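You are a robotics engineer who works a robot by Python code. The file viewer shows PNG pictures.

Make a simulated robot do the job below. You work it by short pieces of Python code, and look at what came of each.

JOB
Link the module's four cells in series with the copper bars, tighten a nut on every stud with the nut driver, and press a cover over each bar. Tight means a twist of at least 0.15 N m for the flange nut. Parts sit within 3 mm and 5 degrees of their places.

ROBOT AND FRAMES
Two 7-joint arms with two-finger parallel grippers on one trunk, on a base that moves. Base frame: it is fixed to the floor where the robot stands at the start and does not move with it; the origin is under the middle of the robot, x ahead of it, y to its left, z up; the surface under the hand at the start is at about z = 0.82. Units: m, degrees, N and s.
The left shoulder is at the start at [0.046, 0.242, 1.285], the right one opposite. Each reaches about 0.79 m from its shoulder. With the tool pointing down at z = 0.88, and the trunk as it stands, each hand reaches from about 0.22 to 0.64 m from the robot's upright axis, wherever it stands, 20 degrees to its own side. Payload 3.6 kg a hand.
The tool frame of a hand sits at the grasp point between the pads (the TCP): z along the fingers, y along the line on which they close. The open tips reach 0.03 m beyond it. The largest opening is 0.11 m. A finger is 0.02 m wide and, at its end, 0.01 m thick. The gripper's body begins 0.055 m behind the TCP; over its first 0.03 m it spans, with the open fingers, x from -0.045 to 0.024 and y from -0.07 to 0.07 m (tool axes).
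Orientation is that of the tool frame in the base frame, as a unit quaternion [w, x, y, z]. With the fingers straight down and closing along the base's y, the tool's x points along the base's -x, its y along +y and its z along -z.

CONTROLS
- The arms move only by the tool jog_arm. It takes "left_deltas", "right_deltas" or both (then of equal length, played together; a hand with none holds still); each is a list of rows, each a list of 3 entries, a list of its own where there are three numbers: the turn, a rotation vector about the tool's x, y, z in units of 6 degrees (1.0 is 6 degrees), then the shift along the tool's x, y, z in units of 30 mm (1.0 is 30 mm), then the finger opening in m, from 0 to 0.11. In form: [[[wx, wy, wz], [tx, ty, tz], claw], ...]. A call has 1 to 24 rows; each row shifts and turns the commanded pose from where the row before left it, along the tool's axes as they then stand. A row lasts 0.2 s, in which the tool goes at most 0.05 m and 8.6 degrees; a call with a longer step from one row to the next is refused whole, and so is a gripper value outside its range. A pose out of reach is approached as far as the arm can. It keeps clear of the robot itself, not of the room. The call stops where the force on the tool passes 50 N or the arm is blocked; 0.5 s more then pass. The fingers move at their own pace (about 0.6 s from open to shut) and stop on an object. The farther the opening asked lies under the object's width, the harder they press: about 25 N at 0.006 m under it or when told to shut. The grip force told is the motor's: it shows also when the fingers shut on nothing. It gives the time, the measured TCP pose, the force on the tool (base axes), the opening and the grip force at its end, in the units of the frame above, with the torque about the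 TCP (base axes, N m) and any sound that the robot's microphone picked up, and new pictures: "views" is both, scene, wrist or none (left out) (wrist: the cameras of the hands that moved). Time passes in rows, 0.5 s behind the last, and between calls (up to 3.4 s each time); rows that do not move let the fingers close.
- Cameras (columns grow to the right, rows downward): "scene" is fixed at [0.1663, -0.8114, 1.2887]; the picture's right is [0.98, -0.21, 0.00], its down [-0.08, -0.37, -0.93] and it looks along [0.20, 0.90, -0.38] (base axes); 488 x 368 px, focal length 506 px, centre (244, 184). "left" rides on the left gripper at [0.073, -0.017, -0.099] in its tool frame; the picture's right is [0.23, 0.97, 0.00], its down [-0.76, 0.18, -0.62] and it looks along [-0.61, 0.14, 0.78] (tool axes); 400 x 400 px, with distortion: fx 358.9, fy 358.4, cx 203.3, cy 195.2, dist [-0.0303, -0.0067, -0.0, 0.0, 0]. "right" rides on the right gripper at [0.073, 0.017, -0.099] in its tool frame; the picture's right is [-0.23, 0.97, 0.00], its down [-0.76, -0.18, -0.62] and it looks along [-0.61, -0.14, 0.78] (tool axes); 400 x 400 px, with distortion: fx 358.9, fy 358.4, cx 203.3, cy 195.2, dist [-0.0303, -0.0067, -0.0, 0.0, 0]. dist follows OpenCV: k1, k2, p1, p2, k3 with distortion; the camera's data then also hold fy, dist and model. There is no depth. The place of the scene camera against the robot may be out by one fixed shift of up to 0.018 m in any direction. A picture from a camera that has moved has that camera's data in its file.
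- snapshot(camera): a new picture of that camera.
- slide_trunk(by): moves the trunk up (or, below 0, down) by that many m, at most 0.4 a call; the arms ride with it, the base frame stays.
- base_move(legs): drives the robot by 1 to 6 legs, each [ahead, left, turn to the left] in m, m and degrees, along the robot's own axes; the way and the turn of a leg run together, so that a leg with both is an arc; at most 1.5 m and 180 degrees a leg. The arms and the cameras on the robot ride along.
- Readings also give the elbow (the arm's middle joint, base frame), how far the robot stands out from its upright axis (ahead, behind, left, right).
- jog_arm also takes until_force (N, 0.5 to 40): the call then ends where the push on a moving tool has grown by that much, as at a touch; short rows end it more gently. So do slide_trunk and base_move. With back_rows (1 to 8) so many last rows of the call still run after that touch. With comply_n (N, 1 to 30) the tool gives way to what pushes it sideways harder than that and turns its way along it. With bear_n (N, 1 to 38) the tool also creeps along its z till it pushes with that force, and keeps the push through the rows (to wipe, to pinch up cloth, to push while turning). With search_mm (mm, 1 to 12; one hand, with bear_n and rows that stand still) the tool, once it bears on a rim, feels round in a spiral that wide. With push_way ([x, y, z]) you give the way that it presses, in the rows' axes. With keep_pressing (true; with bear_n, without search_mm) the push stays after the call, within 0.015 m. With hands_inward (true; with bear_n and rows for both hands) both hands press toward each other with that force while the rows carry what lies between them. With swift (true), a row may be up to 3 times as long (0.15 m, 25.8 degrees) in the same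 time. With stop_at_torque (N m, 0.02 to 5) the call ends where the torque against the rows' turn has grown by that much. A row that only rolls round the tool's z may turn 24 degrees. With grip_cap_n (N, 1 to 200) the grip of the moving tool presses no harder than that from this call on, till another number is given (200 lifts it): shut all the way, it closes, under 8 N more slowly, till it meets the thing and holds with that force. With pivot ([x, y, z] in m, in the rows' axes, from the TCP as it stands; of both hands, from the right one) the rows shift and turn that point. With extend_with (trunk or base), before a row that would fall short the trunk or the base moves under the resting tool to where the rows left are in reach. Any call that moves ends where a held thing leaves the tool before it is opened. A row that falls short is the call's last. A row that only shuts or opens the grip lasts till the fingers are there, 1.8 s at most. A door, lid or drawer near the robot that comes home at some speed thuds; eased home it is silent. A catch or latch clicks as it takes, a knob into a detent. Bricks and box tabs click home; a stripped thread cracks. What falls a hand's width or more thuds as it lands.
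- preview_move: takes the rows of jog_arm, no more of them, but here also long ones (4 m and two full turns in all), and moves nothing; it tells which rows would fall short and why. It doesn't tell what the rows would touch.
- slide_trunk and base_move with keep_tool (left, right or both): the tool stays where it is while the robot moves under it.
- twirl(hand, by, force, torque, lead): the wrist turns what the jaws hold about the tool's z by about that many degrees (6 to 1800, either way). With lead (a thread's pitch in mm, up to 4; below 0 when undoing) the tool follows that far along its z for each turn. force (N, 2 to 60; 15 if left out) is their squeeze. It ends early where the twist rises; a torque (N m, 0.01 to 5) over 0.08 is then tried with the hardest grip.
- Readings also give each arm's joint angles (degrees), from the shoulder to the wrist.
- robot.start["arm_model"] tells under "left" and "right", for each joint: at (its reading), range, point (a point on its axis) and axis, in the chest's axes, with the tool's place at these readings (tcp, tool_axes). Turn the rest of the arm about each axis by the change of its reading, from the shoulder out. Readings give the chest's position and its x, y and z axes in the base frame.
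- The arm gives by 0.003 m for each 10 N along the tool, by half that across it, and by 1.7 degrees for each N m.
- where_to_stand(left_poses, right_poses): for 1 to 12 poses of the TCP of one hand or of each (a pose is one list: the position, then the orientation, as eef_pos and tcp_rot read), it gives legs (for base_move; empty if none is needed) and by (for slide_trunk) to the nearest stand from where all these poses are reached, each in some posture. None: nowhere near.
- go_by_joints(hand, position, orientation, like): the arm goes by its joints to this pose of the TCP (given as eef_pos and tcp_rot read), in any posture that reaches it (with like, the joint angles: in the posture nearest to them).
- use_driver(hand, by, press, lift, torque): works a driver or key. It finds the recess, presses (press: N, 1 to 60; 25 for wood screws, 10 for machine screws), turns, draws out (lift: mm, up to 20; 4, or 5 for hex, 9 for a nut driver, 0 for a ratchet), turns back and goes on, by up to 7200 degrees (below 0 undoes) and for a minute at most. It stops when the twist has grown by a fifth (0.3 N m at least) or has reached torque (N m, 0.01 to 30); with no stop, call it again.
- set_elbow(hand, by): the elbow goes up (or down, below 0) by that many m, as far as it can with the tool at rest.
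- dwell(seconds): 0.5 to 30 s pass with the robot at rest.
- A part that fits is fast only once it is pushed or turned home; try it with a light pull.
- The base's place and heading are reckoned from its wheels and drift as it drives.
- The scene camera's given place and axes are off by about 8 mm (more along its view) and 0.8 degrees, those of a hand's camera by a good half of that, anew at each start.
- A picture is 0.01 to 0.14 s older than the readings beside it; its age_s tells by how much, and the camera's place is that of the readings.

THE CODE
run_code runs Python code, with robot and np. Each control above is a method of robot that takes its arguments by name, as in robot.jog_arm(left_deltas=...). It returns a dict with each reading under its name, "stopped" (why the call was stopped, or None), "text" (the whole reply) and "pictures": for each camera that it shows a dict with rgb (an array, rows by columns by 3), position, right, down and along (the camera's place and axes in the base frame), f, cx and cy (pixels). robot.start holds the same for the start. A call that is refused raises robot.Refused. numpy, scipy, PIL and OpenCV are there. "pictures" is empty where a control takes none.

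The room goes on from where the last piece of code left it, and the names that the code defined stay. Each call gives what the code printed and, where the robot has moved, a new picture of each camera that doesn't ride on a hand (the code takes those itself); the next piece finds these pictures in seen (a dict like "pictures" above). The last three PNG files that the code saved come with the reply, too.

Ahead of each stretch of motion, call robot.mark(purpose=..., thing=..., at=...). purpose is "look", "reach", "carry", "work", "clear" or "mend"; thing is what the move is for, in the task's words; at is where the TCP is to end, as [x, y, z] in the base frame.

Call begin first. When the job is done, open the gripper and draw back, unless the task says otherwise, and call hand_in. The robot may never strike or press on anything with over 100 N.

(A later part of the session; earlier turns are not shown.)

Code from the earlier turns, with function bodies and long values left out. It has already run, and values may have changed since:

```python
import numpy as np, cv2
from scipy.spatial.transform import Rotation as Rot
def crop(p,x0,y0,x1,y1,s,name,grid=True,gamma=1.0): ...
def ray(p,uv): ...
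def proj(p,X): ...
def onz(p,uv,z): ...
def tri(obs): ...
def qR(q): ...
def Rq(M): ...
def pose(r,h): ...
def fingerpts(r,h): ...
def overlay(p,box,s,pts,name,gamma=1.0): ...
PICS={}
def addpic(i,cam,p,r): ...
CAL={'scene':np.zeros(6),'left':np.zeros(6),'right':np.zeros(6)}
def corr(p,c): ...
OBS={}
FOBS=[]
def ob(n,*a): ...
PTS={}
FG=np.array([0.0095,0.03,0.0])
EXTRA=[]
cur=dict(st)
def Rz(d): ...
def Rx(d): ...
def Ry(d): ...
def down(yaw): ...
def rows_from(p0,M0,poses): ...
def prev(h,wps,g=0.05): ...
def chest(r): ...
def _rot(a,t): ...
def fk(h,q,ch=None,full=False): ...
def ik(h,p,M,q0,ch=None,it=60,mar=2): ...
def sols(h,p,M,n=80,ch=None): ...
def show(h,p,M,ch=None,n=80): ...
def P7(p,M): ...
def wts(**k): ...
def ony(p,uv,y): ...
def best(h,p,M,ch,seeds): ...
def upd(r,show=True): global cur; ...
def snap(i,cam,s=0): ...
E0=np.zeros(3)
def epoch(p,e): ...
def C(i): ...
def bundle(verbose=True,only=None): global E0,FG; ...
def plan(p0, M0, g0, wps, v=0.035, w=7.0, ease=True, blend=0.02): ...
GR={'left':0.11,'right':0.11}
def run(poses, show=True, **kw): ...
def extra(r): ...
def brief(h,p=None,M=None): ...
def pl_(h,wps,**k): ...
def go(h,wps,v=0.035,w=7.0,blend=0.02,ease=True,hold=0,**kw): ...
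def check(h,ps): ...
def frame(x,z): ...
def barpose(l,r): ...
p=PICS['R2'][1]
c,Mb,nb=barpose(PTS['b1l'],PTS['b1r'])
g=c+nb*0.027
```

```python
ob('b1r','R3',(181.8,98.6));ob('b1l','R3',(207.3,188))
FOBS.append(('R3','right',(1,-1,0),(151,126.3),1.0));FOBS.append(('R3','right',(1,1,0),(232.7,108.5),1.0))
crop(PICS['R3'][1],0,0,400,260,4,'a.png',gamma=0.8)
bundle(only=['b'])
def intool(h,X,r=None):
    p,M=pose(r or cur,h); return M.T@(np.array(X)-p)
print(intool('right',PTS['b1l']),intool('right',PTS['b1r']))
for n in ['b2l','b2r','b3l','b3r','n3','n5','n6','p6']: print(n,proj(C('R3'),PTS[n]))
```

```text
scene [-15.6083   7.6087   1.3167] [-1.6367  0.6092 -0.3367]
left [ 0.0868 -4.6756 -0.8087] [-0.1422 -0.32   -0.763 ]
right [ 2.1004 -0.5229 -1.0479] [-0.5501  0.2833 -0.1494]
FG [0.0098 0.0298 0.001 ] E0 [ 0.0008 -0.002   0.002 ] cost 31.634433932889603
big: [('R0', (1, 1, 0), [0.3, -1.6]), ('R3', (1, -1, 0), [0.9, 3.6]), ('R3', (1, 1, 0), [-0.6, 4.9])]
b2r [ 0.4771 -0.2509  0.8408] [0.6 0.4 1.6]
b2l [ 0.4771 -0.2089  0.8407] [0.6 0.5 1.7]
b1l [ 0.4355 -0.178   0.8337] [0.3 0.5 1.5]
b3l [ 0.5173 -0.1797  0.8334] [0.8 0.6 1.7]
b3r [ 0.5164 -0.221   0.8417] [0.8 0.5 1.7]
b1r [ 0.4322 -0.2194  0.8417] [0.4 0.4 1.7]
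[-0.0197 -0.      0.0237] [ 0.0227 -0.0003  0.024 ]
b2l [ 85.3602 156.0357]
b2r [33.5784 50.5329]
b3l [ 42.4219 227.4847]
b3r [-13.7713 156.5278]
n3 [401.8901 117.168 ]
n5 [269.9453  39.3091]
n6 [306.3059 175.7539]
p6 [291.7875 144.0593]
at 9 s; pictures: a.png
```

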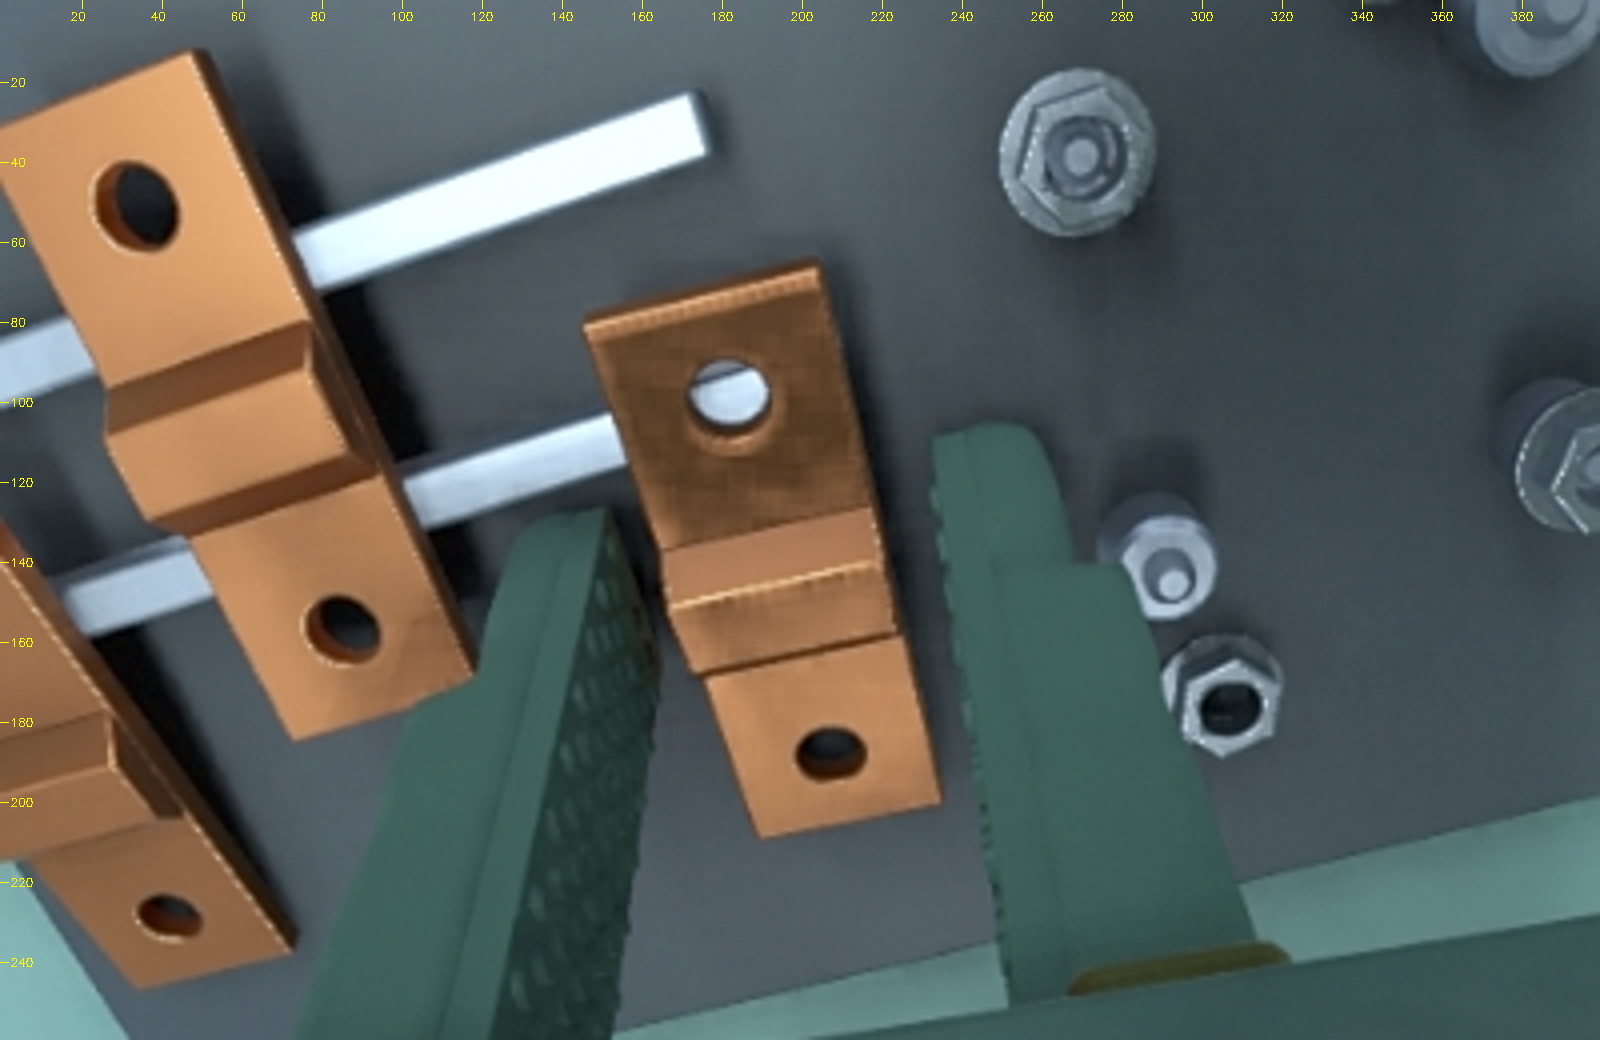

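```python
def camM(p):
    M=np.stack([p['right'],p['down'],p['along']],1);U,_,Vt=np.linalg.svd(M);return U@Vt
for i in ['R0','R1','R2','R3','L0','L1','L2']:
    cam,p,r=PICS[i]; q,M=pose(r,cam)
    print(i,M.T@(p['position']-q),Rot.from_matrix(M.T@camM(p)).as_rotvec(degrees=True),p['age_s'])
for k in range(3):
    p=robot.snapshot(camera='right')['pictures']['right']; print(p['position'],p['along'],p['right'])
print(PICS['R3'][1]['position'])
```

```text
R0 [ 0.0717  0.0166 -0.099 ] [-27.4009 -34.456   98.8256] 0.021
R1 [ 0.0727  0.015  -0.0993] [-27.4189 -34.3632  98.7367] 0.04
R2 [ 0.0746  0.0175 -0.098 ] [-27.554  -34.6717  98.6527] 0.019
R3 [ 0.0743  0.017  -0.0993] [-27.5142 -34.5641  98.6574] 0.05
L0 [ 0.0732 -0.0173 -0.0985] [-32.599  -25.7943  73.8357] 0.032
L1 [ 0.073  -0.0174 -0.0992] [-32.5175 -25.7587  74.0074] 0.017
L2 [ 0.0722 -0.0179 -0.1005] [-32.5661 -25.6996  73.8148] 0.03
[ 0.4133 -0.2444  0.9728] [ 0.1742  0.4302 -0.8858] [-0.9519  0.3041 -0.0395]
[ 0.4133 -0.2444  0.9728] [ 0.1742  0.4302 -0.8858] [-0.9519  0.3041 -0.0395]
[ 0.4133 -0.2444  0.9728] [ 0.1742  0.4302 -0.8858] [-0.9519  0.3041 -0.0395]
[ 0.4133 -0.2444  0.9728]
at 9 s; pictures: none, as the robot has not moved
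```

```python
MOUNT={}
for h,sg in(('left',-1),('right',1)):
    Ms=[pose(r,h)[1].T@camM(p) for c_,p,r in PICS.values() if c_==h]
    MOUNT[h]=(np.array([0.073,0.017*sg,-0.099]),Rot.from_matrix(np.array(Ms)).mean().as_matrix())
def toolraw(i):
    h,p,r=PICS[i]; q,M=pose(r,h); t,N=MOUNT[h]
    M2=camM(p)@N.T; Mm=Rot.from_matrix(np.array([M,M2])).mean().as_matrix()
    return (q+p['position']-Mm@t)/2,Mm
TR={};OFF={}
def rv(v): return cv2.Rodrigues(np.asarray(v,float))[0]
def toolpose(i,off=None,e0=None):
    if i not in TR: TR[i]=toolraw(i)
    q,M=TR[i]; off=OFF.get(i,np.zeros(6)) if off is None else off
    q=q+off[:3]; M=rv(off[3:])@M
    if i in('L0','R0'):
        e=E0 if e0 is None else e0; Z=rv([0,0,e[2]]); q=Z@q+[e[0],e[1],0]; M=Z@M
    return q,M
def mkcam(h,q,M,cal=None,p=None):
    c=CAL[h] if cal is None else cal; t,N=MOUNT[h]
    d=dict(PICS['R0'][1] if p is None else p); d['position']=q+M@(t+N@c[:3]); d['right'],d['down'],d['along']=(M@N@rv(c[3:])).T
    return d
def C(i,cal=None,off=None,e0=None):
    h,p,r=PICS[i]
    if h=='scene': return corr(p,CAL[h] if cal is None else cal)
    return mkcam(h,*toolpose(i,off,e0),cal,p)
def CT(h): return mkcam(h,np.zeros(3),np.eye(3))
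SIG={}
def bundle(verbose=True,only=None,iters=6):
    global FG,E0
    names=[n for n in OBS if len(OBS[n])>=2]
    for n in names:
        if n not in PTS: PTS[n]=tri([(C(i),uv) for i,uv in OBS[n].items()])[0]
    by={}
    for k,n in enumerate(names):
        for i,uv in OBS[n].items(): by.setdefault(i,[]).append((k,uv))
    hp=[i for i in by if PICS[i][0]!='scene']
    o1=24;o0=o1+6*len(hp);ci={'scene':0,'left':6,'right':12}
    x=np.concatenate([CAL['scene'],CAL['left'],CAL['right'],FG,E0]+[OFF.get(i,np.zeros(6)) for i in hp]+[PTS[n] for n in names])
    mu=np.zeros(o0);mu[18:21]=[0.0095,0.03,0.0005]
    sg=np.array([.015]*3+[.014]*3+([.004]*3+[.007]*3)*2+[.0007,.0003,.0007]+[.003,.003,.006]+([.0005]*3+[.0015]*3)*len(hp))
    def fres(x):
        out=[];fg=x[18:21];e0=x[21:24]
        for i,h,(sx,sy,o),uv,s in FOBS:
            r=PICS[i][2]; X=np.array([sx*fg[0],sy*(r[h+'_grip_width']/2+fg[2]+o*0.01),fg[1]])
            if PICS[i][0]=='scene':
                q,M=pose(r,h); X=q+M@X
                if i=='S0': X=rv([0,0,e0[2]])@X+[e0[0],e0[1],0]
                c_=C(i,x[:6])
            else: c_=mkcam(h,np.zeros(3),np.eye(3),x[ci[h]:ci[h]+6])
            out.append((proj(c_,X)-uv)/s)
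        return np.concatenate(out)
    for it in range(iters):
        H=np.zeros((len(x),)*2);b=np.zeros(len(x));cost=0;lab=[]
        def add(J,idx,r,rob=False):
            nonlocal cost
            w=1/np.sqrt(1+(r/2)**2) if rob else np.ones(len(r))
            H[np.ix_(idx,idx)]+=J.T@(J*w[:,None]); b[idx]+=J.T@(w*r); cost+=(w*r*r).sum()/2
        add(np.diag(1/sg),np.arange(o0),(x[:o0]-mu)/sg)
        def nj(f,idx):
            r=f(x);J=np.zeros((len(r),len(idx)))
            for a,k in enumerate(idx):
                y=x.copy();y[k]+=1e-6;J[:,a]=(f(y)-r)/1e-6
            return J,r
        J,rf=nj(fres,np.arange(24));add(J,np.arange(24),rf,True)
        for i,v in by.items():
            ks=np.array([a for a,_ in v]);uvs=np.array([u for _,u in v]);h=PICS[i][0];c0=ci[h]
            idx=list(range(c0,c0+6));oo=None
            if h!='scene': oo=o1+6*hp.index(i); idx+=list(range(oo,oo+6))+[21,22,23]
            s=SIG.get(i,0.5)
            def cam(x): return C(i,x[c0:c0+6],None if oo is None else x[oo:oo+6],x[21:24])
            X=x[o0:].reshape(-1,3)[ks]
            J,r=nj(lambda x:(proj(cam(x),X)-uvs).ravel()/s,idx)
            c_=cam(x);Jp=np.zeros((len(r),3*len(ks)))
            for a in range(3):
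                d=((proj(c_,X+np.eye(3)[a]*1e-6)-uvs).ravel()/s-r)/1e-6
                for m in range(len(ks)): Jp[2*m:2*m+2,3*m+a]=d[2*m:2*m+2]
            add(np.hstack([J,Jp]),np.array(idx+[o0+3*k+a for k in ks for a in range(3)]),r,True)
            lab+=[(i,names[k],e) for k,e in zip(ks,r.reshape(-1,2)*s)]
        if EXTRA:
            f=lambda x:np.concatenate([np.atleast_1d(g_(dict(zip(names,x[o0:].reshape(-1,3))))) for g_ in EXTRA])
            idx=np.arange(o0,len(x));J,r=nj(f,idx);add(J,idx,r)
        x=x-np.linalg.solve(H+np.eye(len(x))*1e-3,b)
    CAL['scene'],CAL['left'],CAL['right'],FG,E0=x[:6],x[6:12],x[12:18],x[18:21],x[21:24]
    for a,i in enumerate(hp): OFF[i]=x[o1+6*a:o1+6*a+6]
    for k,n in enumerate(names): PTS[n]=x[o0+3*k:o0+3+3*k]
    if verbose:
        sd=np.sqrt(np.diag(np.linalg.inv(H)))
        for c_ in CAL: print(c_,CAL[c_][:3]*1000,np.degrees(CAL[c_][3:]),'sd',np.round(sd[ci[c_]:ci[c_]+3]*1000,1))
        print('FG',FG,'E0',E0,'cost',round(cost,1),'finger res',np.round(np.abs(rf).max(),1))
        print('big:',[(i,n,np.round(e,1).tolist()) for i,n,e in lab if np.abs(e).max()>1.0])
        print('off',{i:np.round(OFF[i][:3]*1000,1).tolist() for i in hp[-4:]})
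        for k,n in enumerate(names):
            if only is None or any(n.startswith(o) for o in only): print(n,PTS[n],np.round(sd[o0+3*k:o0+3+3*k]*1000,1))
ob('b2r','R3',(33.5,51));ob('b2l','R3',(85,156.5));ob('b3l','R3',(42,228.3));ob('n5','R3',(270,38.3));ob('n6','R3',(306.8,176));ob('p6','R3',(292.6,144.8))
bundle(only=['b','n','p6','ts','A','B','C'])
def it(i,X):
    q,M=toolpose(i); return M.T@(np.array(X)-q)
print(it('R3',PTS['b1l']),it('R3',PTS['b1r']))
```

```text
scene [-14.7355   7.9523   2.4086] [-1.5912  0.5632 -0.2439] sd [1.8 1.6 2.3]
left [-0.647  -5.2489 -0.2859] [-0.1648 -0.139  -0.7178] sd [0.7 0.6 0.9]
right [ 1.6411  0.5873 -0.2525] [-0.3002  0.3648 -0.0371] sd [0.4 0.4 0.8]
FG [0.0097 0.03   0.001 ] E0 [ 0.0015 -0.0017  0.002 ] cost 19.1 finger res 1.0
big: []
off {'L0': [-0.1, -0.1, 0.1], 'R2': [-0.2, 0.2, -0.0], 'L1': [0.2, -0.1, 0.1], 'R3': [-0.1, 0.0, -0.1]}
ts_nr [ 0.3357 -0.3059  0.8272] [0.7 0.7 1.4]
ts_fr [ 0.5304 -0.3056  0.8273] [0.9 0.7 1.4]
ts_fl [ 0.5298 -0.151   0.8273] [0.8 0.7 1.4]
b2r [ 0.4775 -0.2497  0.8402] [0.6 0.5 1.4]
b2l [ 0.4774 -0.2078  0.8404] [0.6 0.5 1.4]
b1l [ 0.4357 -0.1769  0.8333] [0.5 0.5 1.3]
b3l [ 0.5175 -0.1787  0.833 ] [0.7 0.6 1.4]
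b3r [ 0.5166 -0.2199  0.8413] [0.7 0.5 1.4]
n1 [ 0.3575 -0.2689  0.843 ] [0.7 0.8 1.6]
n2 [ 0.3662 -0.2385  0.8326] [0.7 0.9 1.7]
n3 [ 0.3572 -0.1888  0.8429] [0.5 0.6 1.3]
n4 [ 0.4137 -0.2633  0.8332] [0.6 0.6 1.6]
n5 [ 0.3974 -0.2287  0.8422] [0.4 0.5 1.3]
n6 [ 0.3935 -0.1699  0.8325] [0.4 0.6 1.4]
b1r [ 0.4325 -0.2182  0.8412] [0.5 0.5 1.5]
B1p [ 0.5047 -0.0112  0.9387] [0.8 0.6 1.3]
B2p [0.5045 0.0311 0.9385] [0.8 0.7 1.4]
C1p [0.5042 0.0733 0.9387] [0.9 0.9 1.5]
C2p [0.5042 0.116  0.9384] [1.  1.2 1.8]
B1t [ 0.5042 -0.0109  0.9521] [0.7 0.7 1.4]
B2t [0.5039 0.0311 0.9516] [0.8 0.7 1.5]
C1t [0.5036 0.0729 0.9513] [0.9 0.9 1.6]
C2t [0.5038 0.1152 0.9503] [1.  1.1 1.8]
A1p [0.3978 0.0306 0.9392] [0.7 0.9 1.5]
A2p [0.3979 0.0731 0.9381] [0.8 1.1 1.7]
A1t [0.3982 0.0305 0.9519] [0.7 0.8 1.5]
A2t [0.3977 0.073  0.9499] [0.8 1.1 1.7]
p6 [ 0.3973 -0.1886  0.8399] [0.4 0.6 1.5]
[-0.0214 -0.0003  0.024 ] [ 0.0208 -0.0006  0.0244]
at 9 s; pictures: none, as the robot has not moved
```

```python
def raw(h,rows,show=True,**kw):
    r=upd(robot.jog_arm(**{h+'_deltas':[[[float(a)/6 for a in w],[float(a)/0.03 for a in t],float(g)] for w,t,g in rows]},**kw),False); GR[h]=rows[-1][2]
    if show: brief(h); extra(r)
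    return r
Z3=[0,0,0]
raw('right',[(Z3,[0,-0.0003,-0.002],0.031),(Z3,Z3,0.027),(Z3,Z3,0.012),(Z3,Z3,0.012)])
snap('R4','right')
crop(PICS['R4'][1],100,40,300,240,6,'a.png',gamma=0.8)
```

```text
right t=10.5 pos [ 0.4337 -0.1914  0.8643] F [-0.4, 0.4, 1.1] Mo [-0.01, -0.02, -0.01] w 0.0214 gf 22.6 q [53.3, 50.9, -86.3, 112.7, 83.5, -103.1, 13.6]
stopped: None | ["right joints allow a turn about the tool's z of: [160.0, -180.0]"]
at 11 s; pictures: scene, a.png
```

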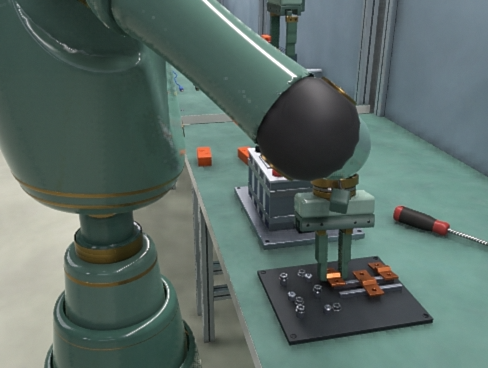

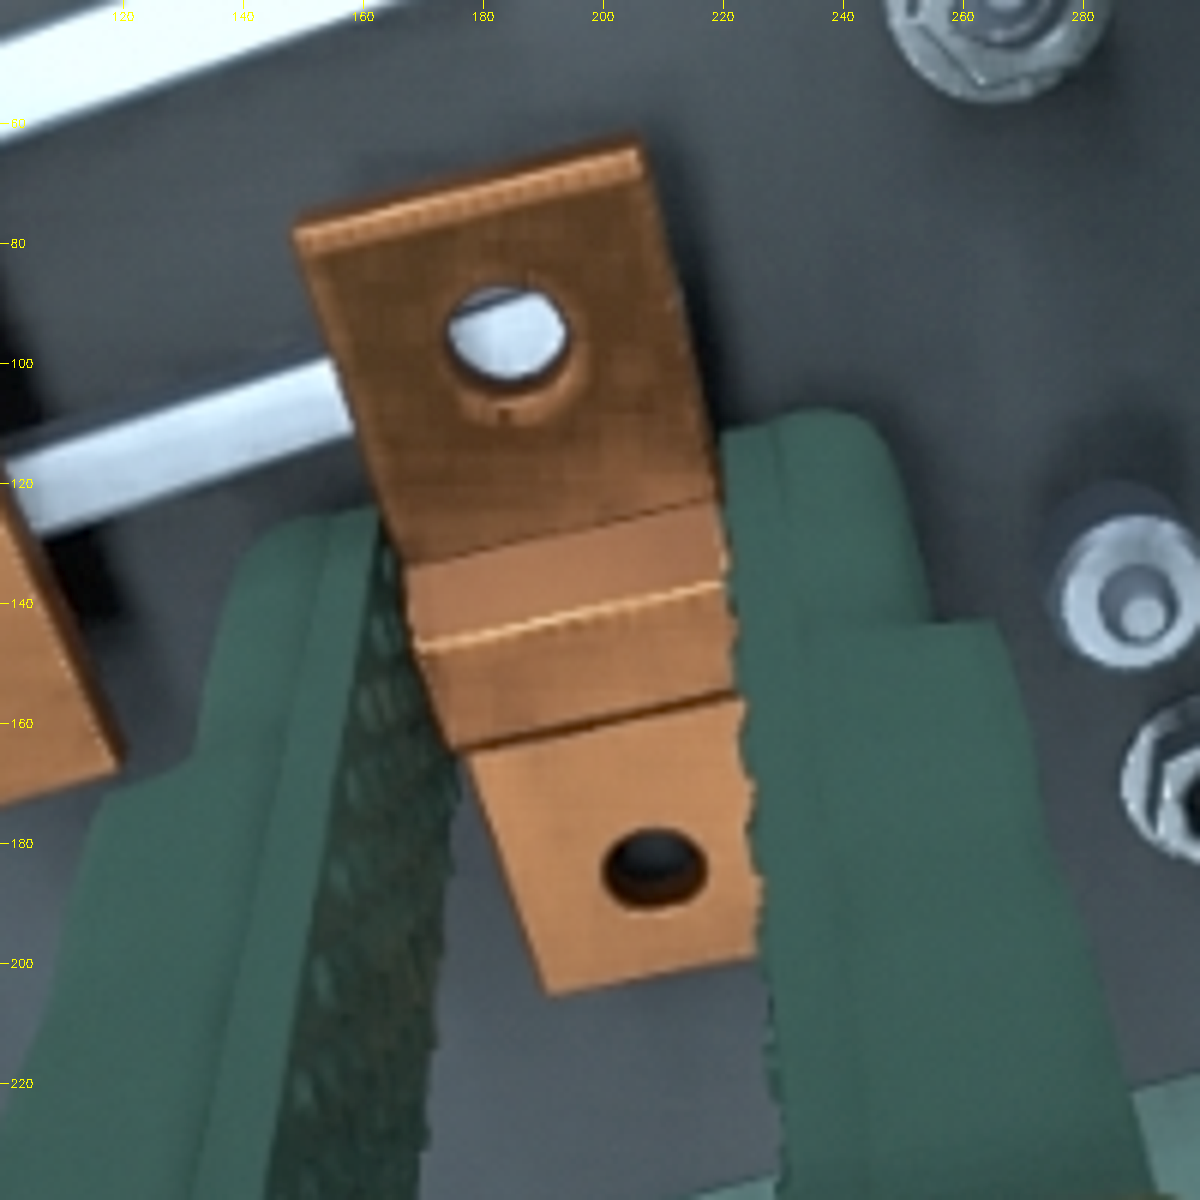

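```python
q,M=pose(cur,'right')
tgt=np.array([0.398,0.052,1.010])
robot.mark(purpose='carry',thing='copper bar',at=[0.398,0.052,0.968])
go('right',[(q-M[:,2]*0.03,M,0.012),((0.425,-0.14,1.0),down(90),0.012),((0.405,-0.03,1.02),down(90),0.012),(tgt,down(90),0.012)],v=0.035,blend=0.03)
snap('R5','right')
overlay(C('R5'),(60,0,360,260),5,[PTS[n] for n in['A1t','A2t','A1p','A2p','plus1','min2','plus3','min4']],'a.png',1.3)
```

```text
right t=13.3 pos [0.3977 0.0514 1.0106] F [0.8, 0.3, -0.9] Mo [-0.01, -0.01, 0.0] w 0.0214 gf 22.6 q [76.4, 17.1, -90.3, 119.1, 110.4, -114.5, 49.6] err mm [-0.3 -0.6  0.6] deg [-0.16  0.    0.  ]
stopped: None | ["right joints allow a turn about the tool's z of: [130.0, -240.0]"]
at 13 s; pictures: scene, a.png
```

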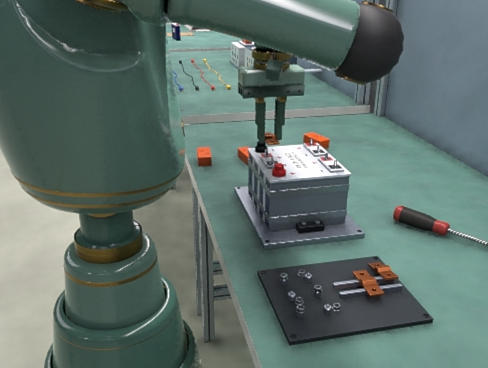

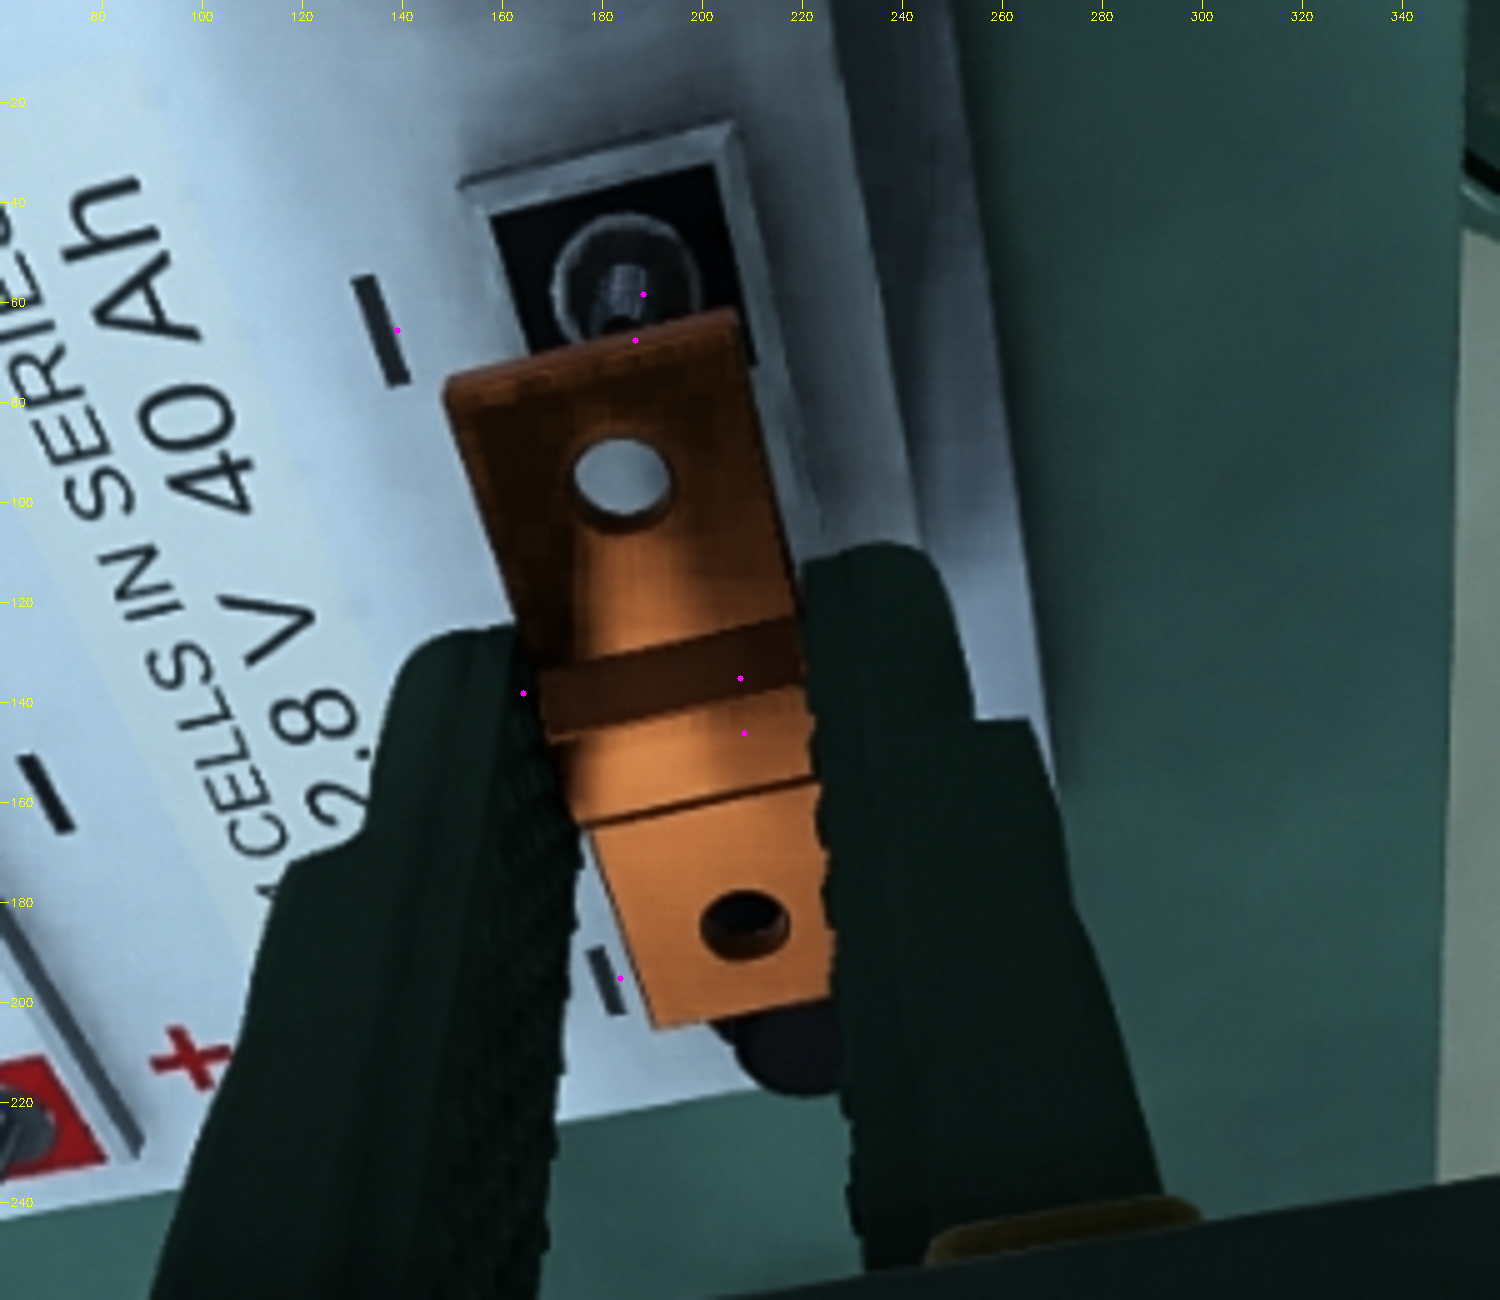

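```python
p=PICS['R5'][1]
crop(p,0,0,130,260,5,'a.png',gamma=0.9); crop(p,120,20,220,120,11,'b.png',gamma=0.6)
for n in ['B1p','B2p','C1p','C2p','B1t','B2t','C1t','C2t','plus2','min3','plus4','min1']: print(n,proj(C('R5'),PTS[n]))
```

```text
B1p [-64.9242  23.381 ]
B2p [-11.8826 107.4501]
C1p [ 29.9513 172.6837]
C2p [ 63.3769 224.24  ]
B1t [-81.7131  31.8486]
B2t [-23.1549 118.8482]
C1t [ 22.144  184.8675]
C2t [ 57.8255 236.3168]
plus2 [35.6986 91.5725]
min3 [ 72.0806 158.3822]
plus4 [100.9053 210.9472]
min1 [-10.5095   4.9318]
at 13 s; pictures: a.png, b.png
```

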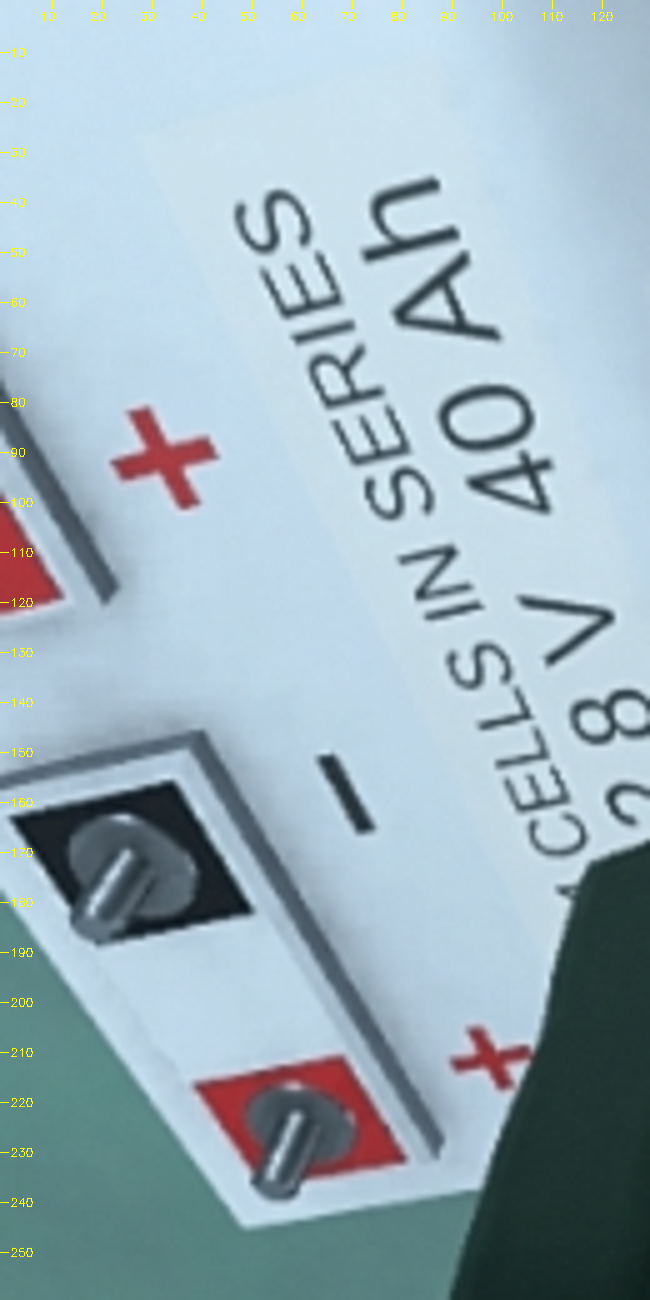

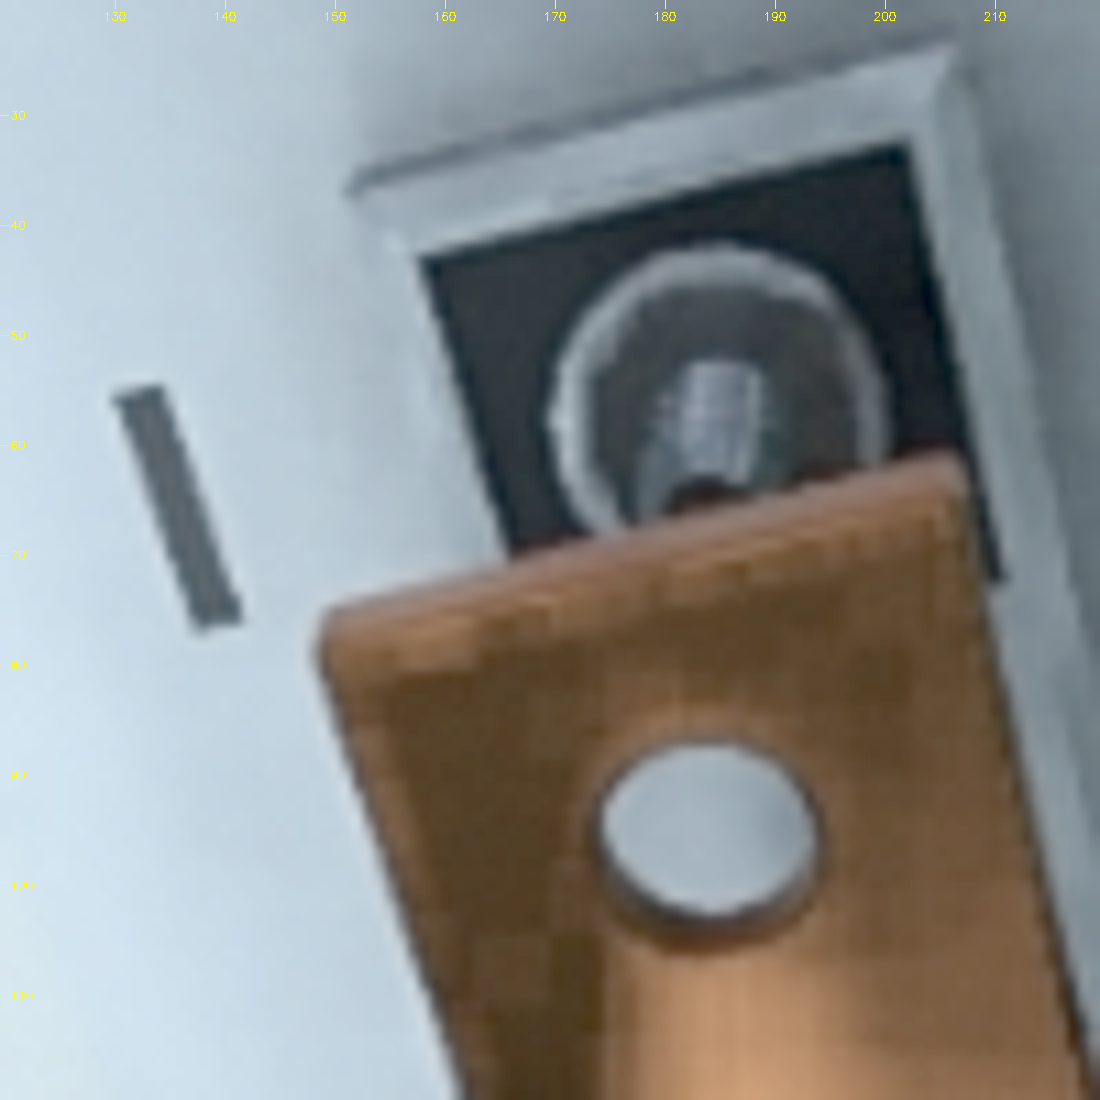

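```python
for n,uv in {'plus2':(32.4,91.3),'min3':(68.9,158.3),'plus4':(98,211),'min2':(135.7,65.8),'min4':(181,195.8),'C1p':(26.3,172.8),'C2p':(59.5,224.3),'C1t':(19.3,184.2),'C2t':(54.8,236.3),'A1p':(185,57.3)}.items(): ob(n,'R5',uv)
def grid(p):
    o=[]
    for s in['A1','A2','B1','B2','C1','C2']:
        o+=list(p[s+'t'][:2]-p[s+'p'][:2])+[p[s+'t'][2]-p['B1t'][2],p[s+'p'][2]-p['B1p'][2]]
    d=(p['C2p']-p['B1p'])/3
    o+=list(p['B2p']-p['B1p']-d)+list(p['C1p']-p['B2p']-d)+list(p['A2p']-p['A1p']-d)+[(p['A1p']-p['B2p'])@d/0.042]
    for a,b in[('min2','plus1'),('plus3','min2'),('min4','plus3'),('plus2','min1'),('min3','plus2'),('plus4','min3')]: o+=list(p[a]-p[b]-d)
    o+=[(p['min2']-p['A1p'])@d/0.042,(p['plus2']-p['B2p'])@d/0.042,p['min2'][2]-p['plus2'][2]]
    o+=list((p['min2']+p['plus2']-p['A1p']-p['B2p'])[:2])
    o+=[np.linalg.norm(d)-np.linalg.norm(p['b2l']-p['b2r'])]
    return np.array(o)/0.0001
EXTRA.append(grid)
bundle(only=['A','B','C','plus1','ts_fl','b2'])
def hole_in_tool(h,uv,z):
    o,d=ray(CT(h),uv); return o+d*(z-o[2])/d[2]
for z in(0.025,0.026,0.027):
    a,b=hole_in_tool('right',(184.1,96.2),z),hole_in_tool('right',(208.6,184.6),z);print(a,b,np.linalg.norm(a-b))
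print(it('R5',PTS['A1t']),it('R5',PTS['A2t']),toolpose('R5'))
print(np.linalg.norm(PTS['C2p']-PTS['B1p'])/3)
for uv in [(157.6,43),(202.3,32.3),(210.8,72.5),(151.5,36.5),(206,23.5)]: print(onz(C('R5'),uv,PTS['A1p'][2]-0.001)-PTS['A1p'])
```

```text
scene [-15.6819   8.3791   2.6439] [-1.5504  0.6573 -0.1776] sd [1.7 1.4 2. ]
left [-0.608  -5.4922  0.2063] [-0.2456 -0.1855 -0.6305] sd [0.6 0.5 0.8]
right [1.5447 0.6162 0.1111] [-0.2848  0.4044 -0.0027] sd [0.4 0.4 0.8]
FG [0.0096 0.03   0.0009] E0 [ 0.0016 -0.0015  0.0012] cost 30.4 finger res 1.0
big: [('L0', 'A1t', [-0.2, -1.0])]
off {'R2': [-0.0, 0.2, 0.1], 'L1': [0.4, -0.3, 0.1], 'R3': [-0.0, 0.0, 0.1], 'R5': [-0.6, 0.4, -0.1]}
ts_fl [ 0.53   -0.151   0.8271] [0.7 0.6 1.3]
b2r [ 0.4777 -0.2496  0.8399] [0.6 0.4 1.3]
b2l [ 0.4776 -0.2076  0.84  ] [0.5 0.4 1.2]
plus1 [ 0.4238 -0.0116  0.933 ] [0.4 0.5 1. ]
B1p [ 0.505  -0.0113  0.9393] [0.6 0.5 1. ]
B2p [0.5048 0.0308 0.9393] [0.6 0.5 1. ]
C1p [0.5047 0.0728 0.9393] [0.6 0.6 1. ]
C2p [0.5046 0.1149 0.9393] [0.6 0.8 1. ]
B1t [ 0.505  -0.0113  0.9507] [0.6 0.5 1. ]
B2t [0.5048 0.0308 0.9507] [0.6 0.6 1. ]
C1t [0.5046 0.0728 0.9507] [0.6 0.6 1. ]
C2t [0.5045 0.1148 0.9507] [0.6 0.8 1. ]
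A1p [0.3986 0.0304 0.9393] [0.4 0.5 1. ]
A2p [0.3984 0.0725 0.9393] [0.5 0.6 1. ]
A1t [0.3986 0.0304 0.9507] [0.4 0.5 1. ]
A2t [0.3984 0.0725 0.9507] [0.5 0.6 1. ]
[0.0211 0.0004 0.025 ] [-0.0205  0.0004  0.025 ] 0.04157398371715127
[0.0207 0.0002 0.026 ] [-0.0212  0.0003  0.026 ] 0.04190845251729028
[0.0203 0.0001 0.027 ] [-0.022   0.0002  0.027 ] 0.04224292131742927
[ 0.0206 -0.0011  0.0593] [-0.0214 -0.0009  0.0592] (array([0.3976, 0.0513, 1.0099]), array([[ 0.    , -1.    , -0.0015],
       [-1.    , -0.    , -0.003 ],
       [ 0.003 ,  0.0015, -1.    ]]))
0.042047569107653095
[ 0.0106 -0.009  -0.001 ]
[-0.0104 -0.0089 -0.001 ]
[-0.0103  0.0099 -0.001 ]
[ 0.0124 -0.0124 -0.001 ]
[-0.0128 -0.0122 -0.001 ]
at 13 s; pictures: none, as the robot has not moved
```

```python
def rel(h,t,w=Z3,g=None,n=3,hold=0,**kw):
    g=GR[h] if g is None else g
    f=np.sin(np.pi*(np.arange(n)+0.7)/(n+0.7)); f/=f.sum()
    Rt=Rot.from_rotvec(w,degrees=True); rows=[];M=np.eye(3)
    for a in f:
        rows.append((np.array(w)*a,M.T@(np.array(t)*a),g)); M=M@Rot.from_rotvec(np.array(w)*a,degrees=True).as_matrix()
    return raw(h,rows+[(Z3,Z3,g)]*hold,**kw)
rel('right',[-0.0001,-0.0013,0.027],n=4)
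snap('R6','right')
def relcam(i0,t,w=Z3):
    q,M=toolpose(i0); return mkcam(PICS[i0][0],q+M@np.array(t),M@rv(np.radians(w)))
pc=relcam('R5',[-0.0001,-0.0013,0.027]); pc['rgb']=PICS['R6'][1]['rgb']
overlay(pc,(0,40,260,260),6,[PTS[n] for n in['A1t','A2t','A1p','plus2','min2','plus3','min4','min3','plus4','C1p']],'a.png',0.8)
```

```text
right t=14.5 pos [0.4001 0.0524 0.9823] F [-0.5, -0.5, -1.1] Mo [0.01, -0.04, -0.02] w 0.0214 gf 22.8 q [72.4, 17.5, -91.5, 117.3, 105.0, -113.0, 46.9]
stopped: None | ["right joints allow a turn about the tool's z of: [130.0, -240.0]"]
at 15 s; pictures: scene, a.png
```

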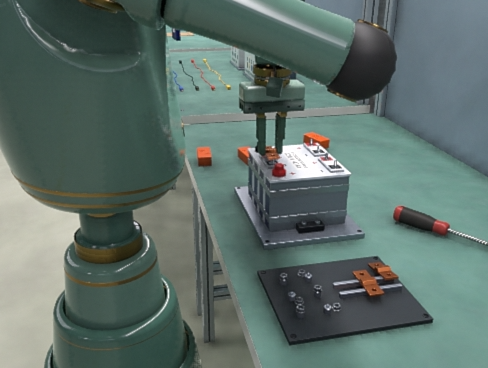

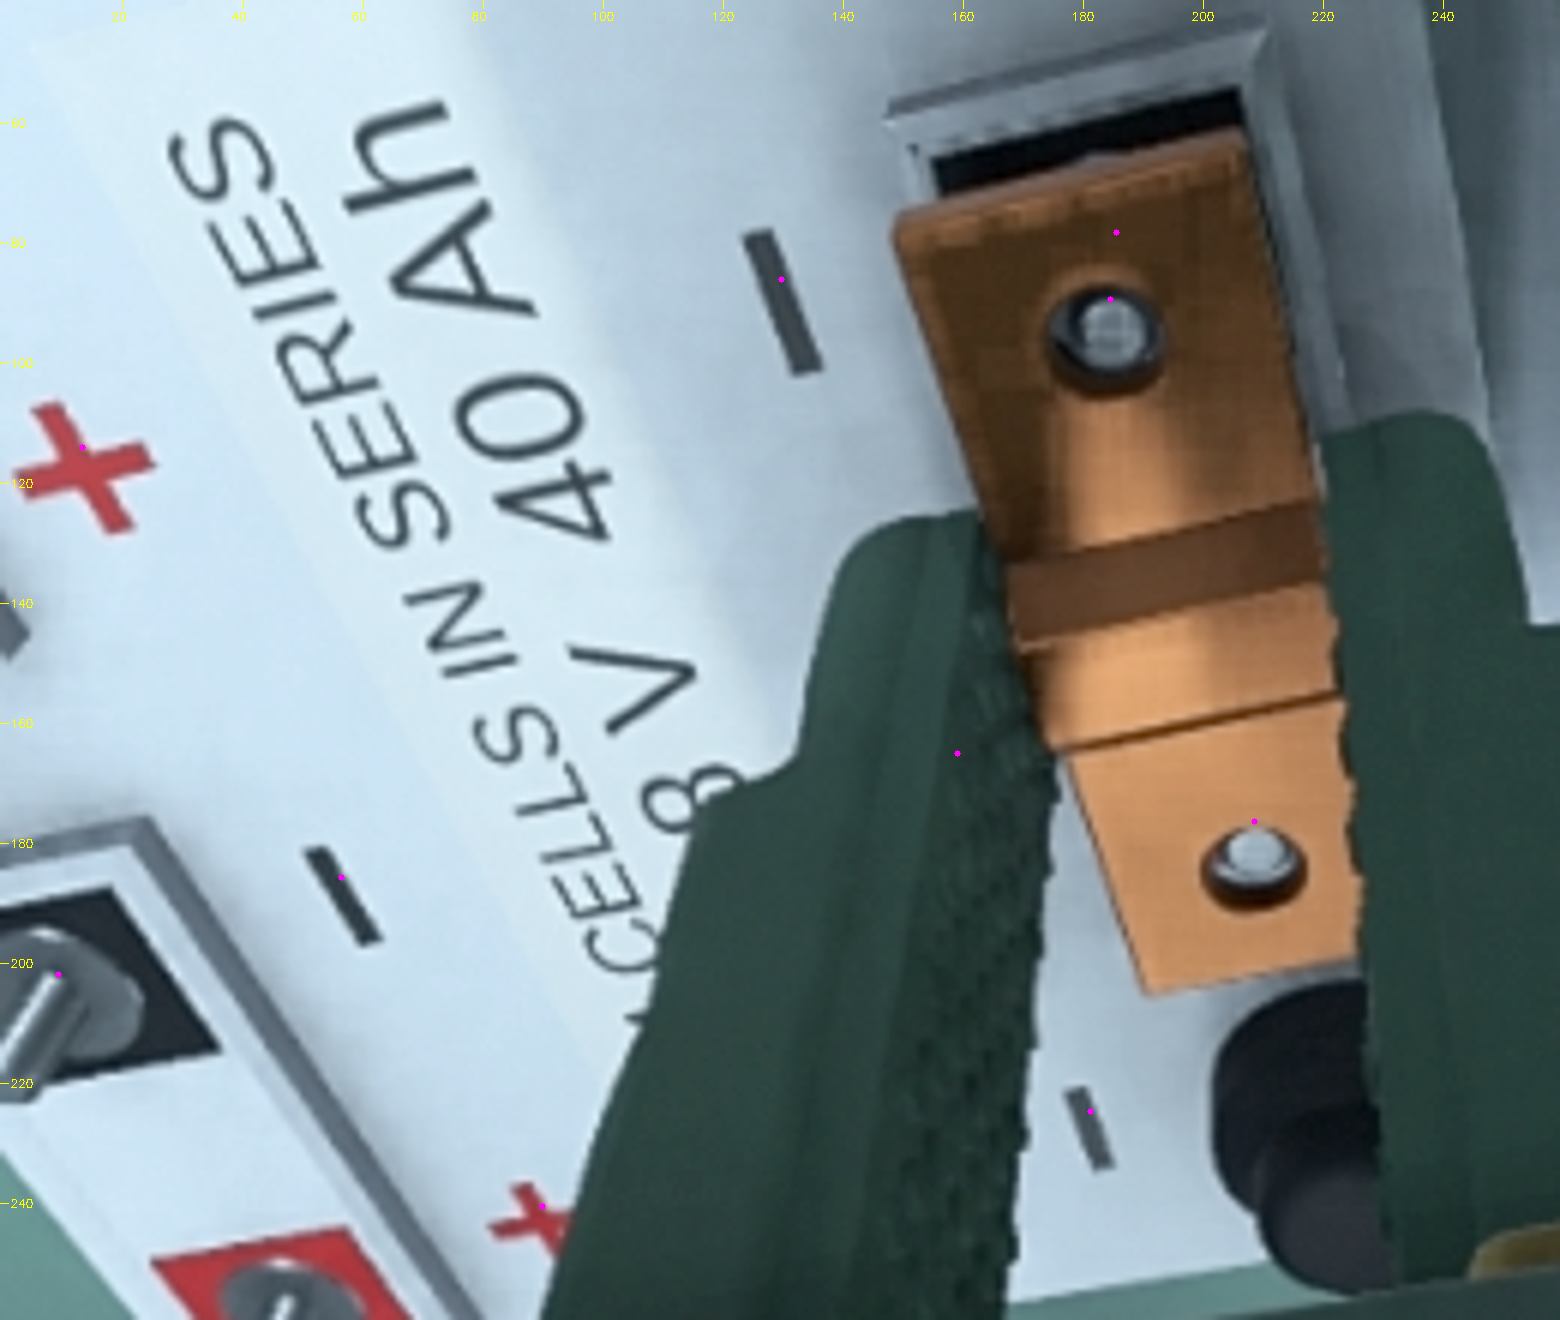

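```python
for n,uv in {'plus2':(14.3,117.7),'min3':(56.7,188.8),'min2':(129.9,89.9),'min4':(181,227.6),'plus4':(90.2,243.3),'A1t':(184.8,94.6),'A2t':(208.7,181.3)}.items(): ob(n,'R6',uv)
bundle(only=['A','B1','C2'])
print(it('R6',PTS['A1t']),it('R6',PTS['A2t']))
for i in('R5','R6'):
    q,M=toolpose(i);print(q,Rot.from_matrix(M@down(90).T).as_rotvec(degrees=True),PICS[i][2]['right_eef_pos'],PICS[i][2]['right_tcp_rot'],PICS[i][1]['position'],PICS[i][1]['age_s'],fk('right',PICS[i][2]['right_joint angles'],chest(PICS[i][2]))[0])
```

```text
scene [-16.2603   8.675    2.5961] [-1.5106  0.7068 -0.1483] sd [1.7 1.4 2. ]
left [-0.405  -5.5052  0.0736] [-0.2816 -0.2571 -0.5731] sd [0.6 0.5 0.8]
right [1.6912 0.5292 0.0443] [-0.3054  0.3622 -0.0068] sd [0.4 0.4 0.7]
FG [0.0096 0.03   0.0009] E0 [ 0.0018 -0.001   0.0007] cost 35.4 finger res 1.1
big: []
off {'L1': [0.6, -0.2, 0.2], 'R3': [0.1, 0.1, 0.1], 'R5': [-0.2, 0.6, 0.0], 'R6': [-0.7, -0.6, -0.4]}
B1p [ 0.5052 -0.0112  0.9396] [0.5 0.5 1. ]
C2p [0.505  0.115  0.9396] [0.6 0.7 1. ]
B1t [ 0.5052 -0.0112  0.9511] [0.5 0.5 1. ]
C2t [0.505  0.115  0.9511] [0.6 0.7 1. ]
A1p [0.399  0.0307 0.9396] [0.4 0.5 1. ]
A2p [0.3989 0.0728 0.9396] [0.4 0.6 1. ]
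A1t [0.399  0.0308 0.9512] [0.4 0.5 1. ]
A2t [0.3989 0.0728 0.9511] [0.4 0.6 1. ]
[ 0.0193 -0.      0.0311] [-0.0228  0.0001  0.031 ]
[0.398  0.0515 1.0101] [-0.1563  0.0723 -0.0194] [0.3977, 0.0514, 1.0106] [0.001, 0.707, -0.707, 0.001] [ 0.3818 -0.0223  1.1087] 0.049 [0.3976 0.0528 1.0102]
[0.399  0.0501 0.9822] [-0.1722  0.0218 -0.0113] [0.4001, 0.0524, 0.9823] [0.001, 0.707, -0.707, 0.001] [ 0.3823 -0.0238  1.0822] 0.021 [0.3986 0.0516 0.9824]
at 15 s; pictures: none, as the robot has not moved
```

```python
g=GR['right']
raw('right',[(Z3,[-0.0014,-0.0002,0.001],g)]+[(Z3,[0,0,0.004],g)]*2+[(Z3,[0,0,0.002],g)]*4,until_force=5)
snap('R7','right')
overlay(C('R7'),(0,40,260,260),6,[PTS[n] for n in['A1t','A2t','A1p','plus2','min2','plus3','min4','min3','plus4','C1p']],'a.png',0.8)
```

```text
right t=16.2 pos [0.3984 0.0526 0.9704] F [-1.6, -1.5, 1.8] Mo [-0.06, 0.03, -0.03] w 0.0214 gf 23.0 q [71.0, 17.3, -91.9, 116.1, 103.1, -112.3, 45.7]
stopped: stopped in row 6 (right hand): the force on the tool changed by as much as was asked; the commanded pose now lies on the row's line, as far along as the tool got | ["right joints allow a turn about the tool's z of: [130.0, -230.0]", "stopped in row 6 (right hand): the force on the tool changed by as much as was asked; the commanded pose now lies on the row's line, as far along as the tool got"]
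at 16 s; pictures: scene, a.png
```

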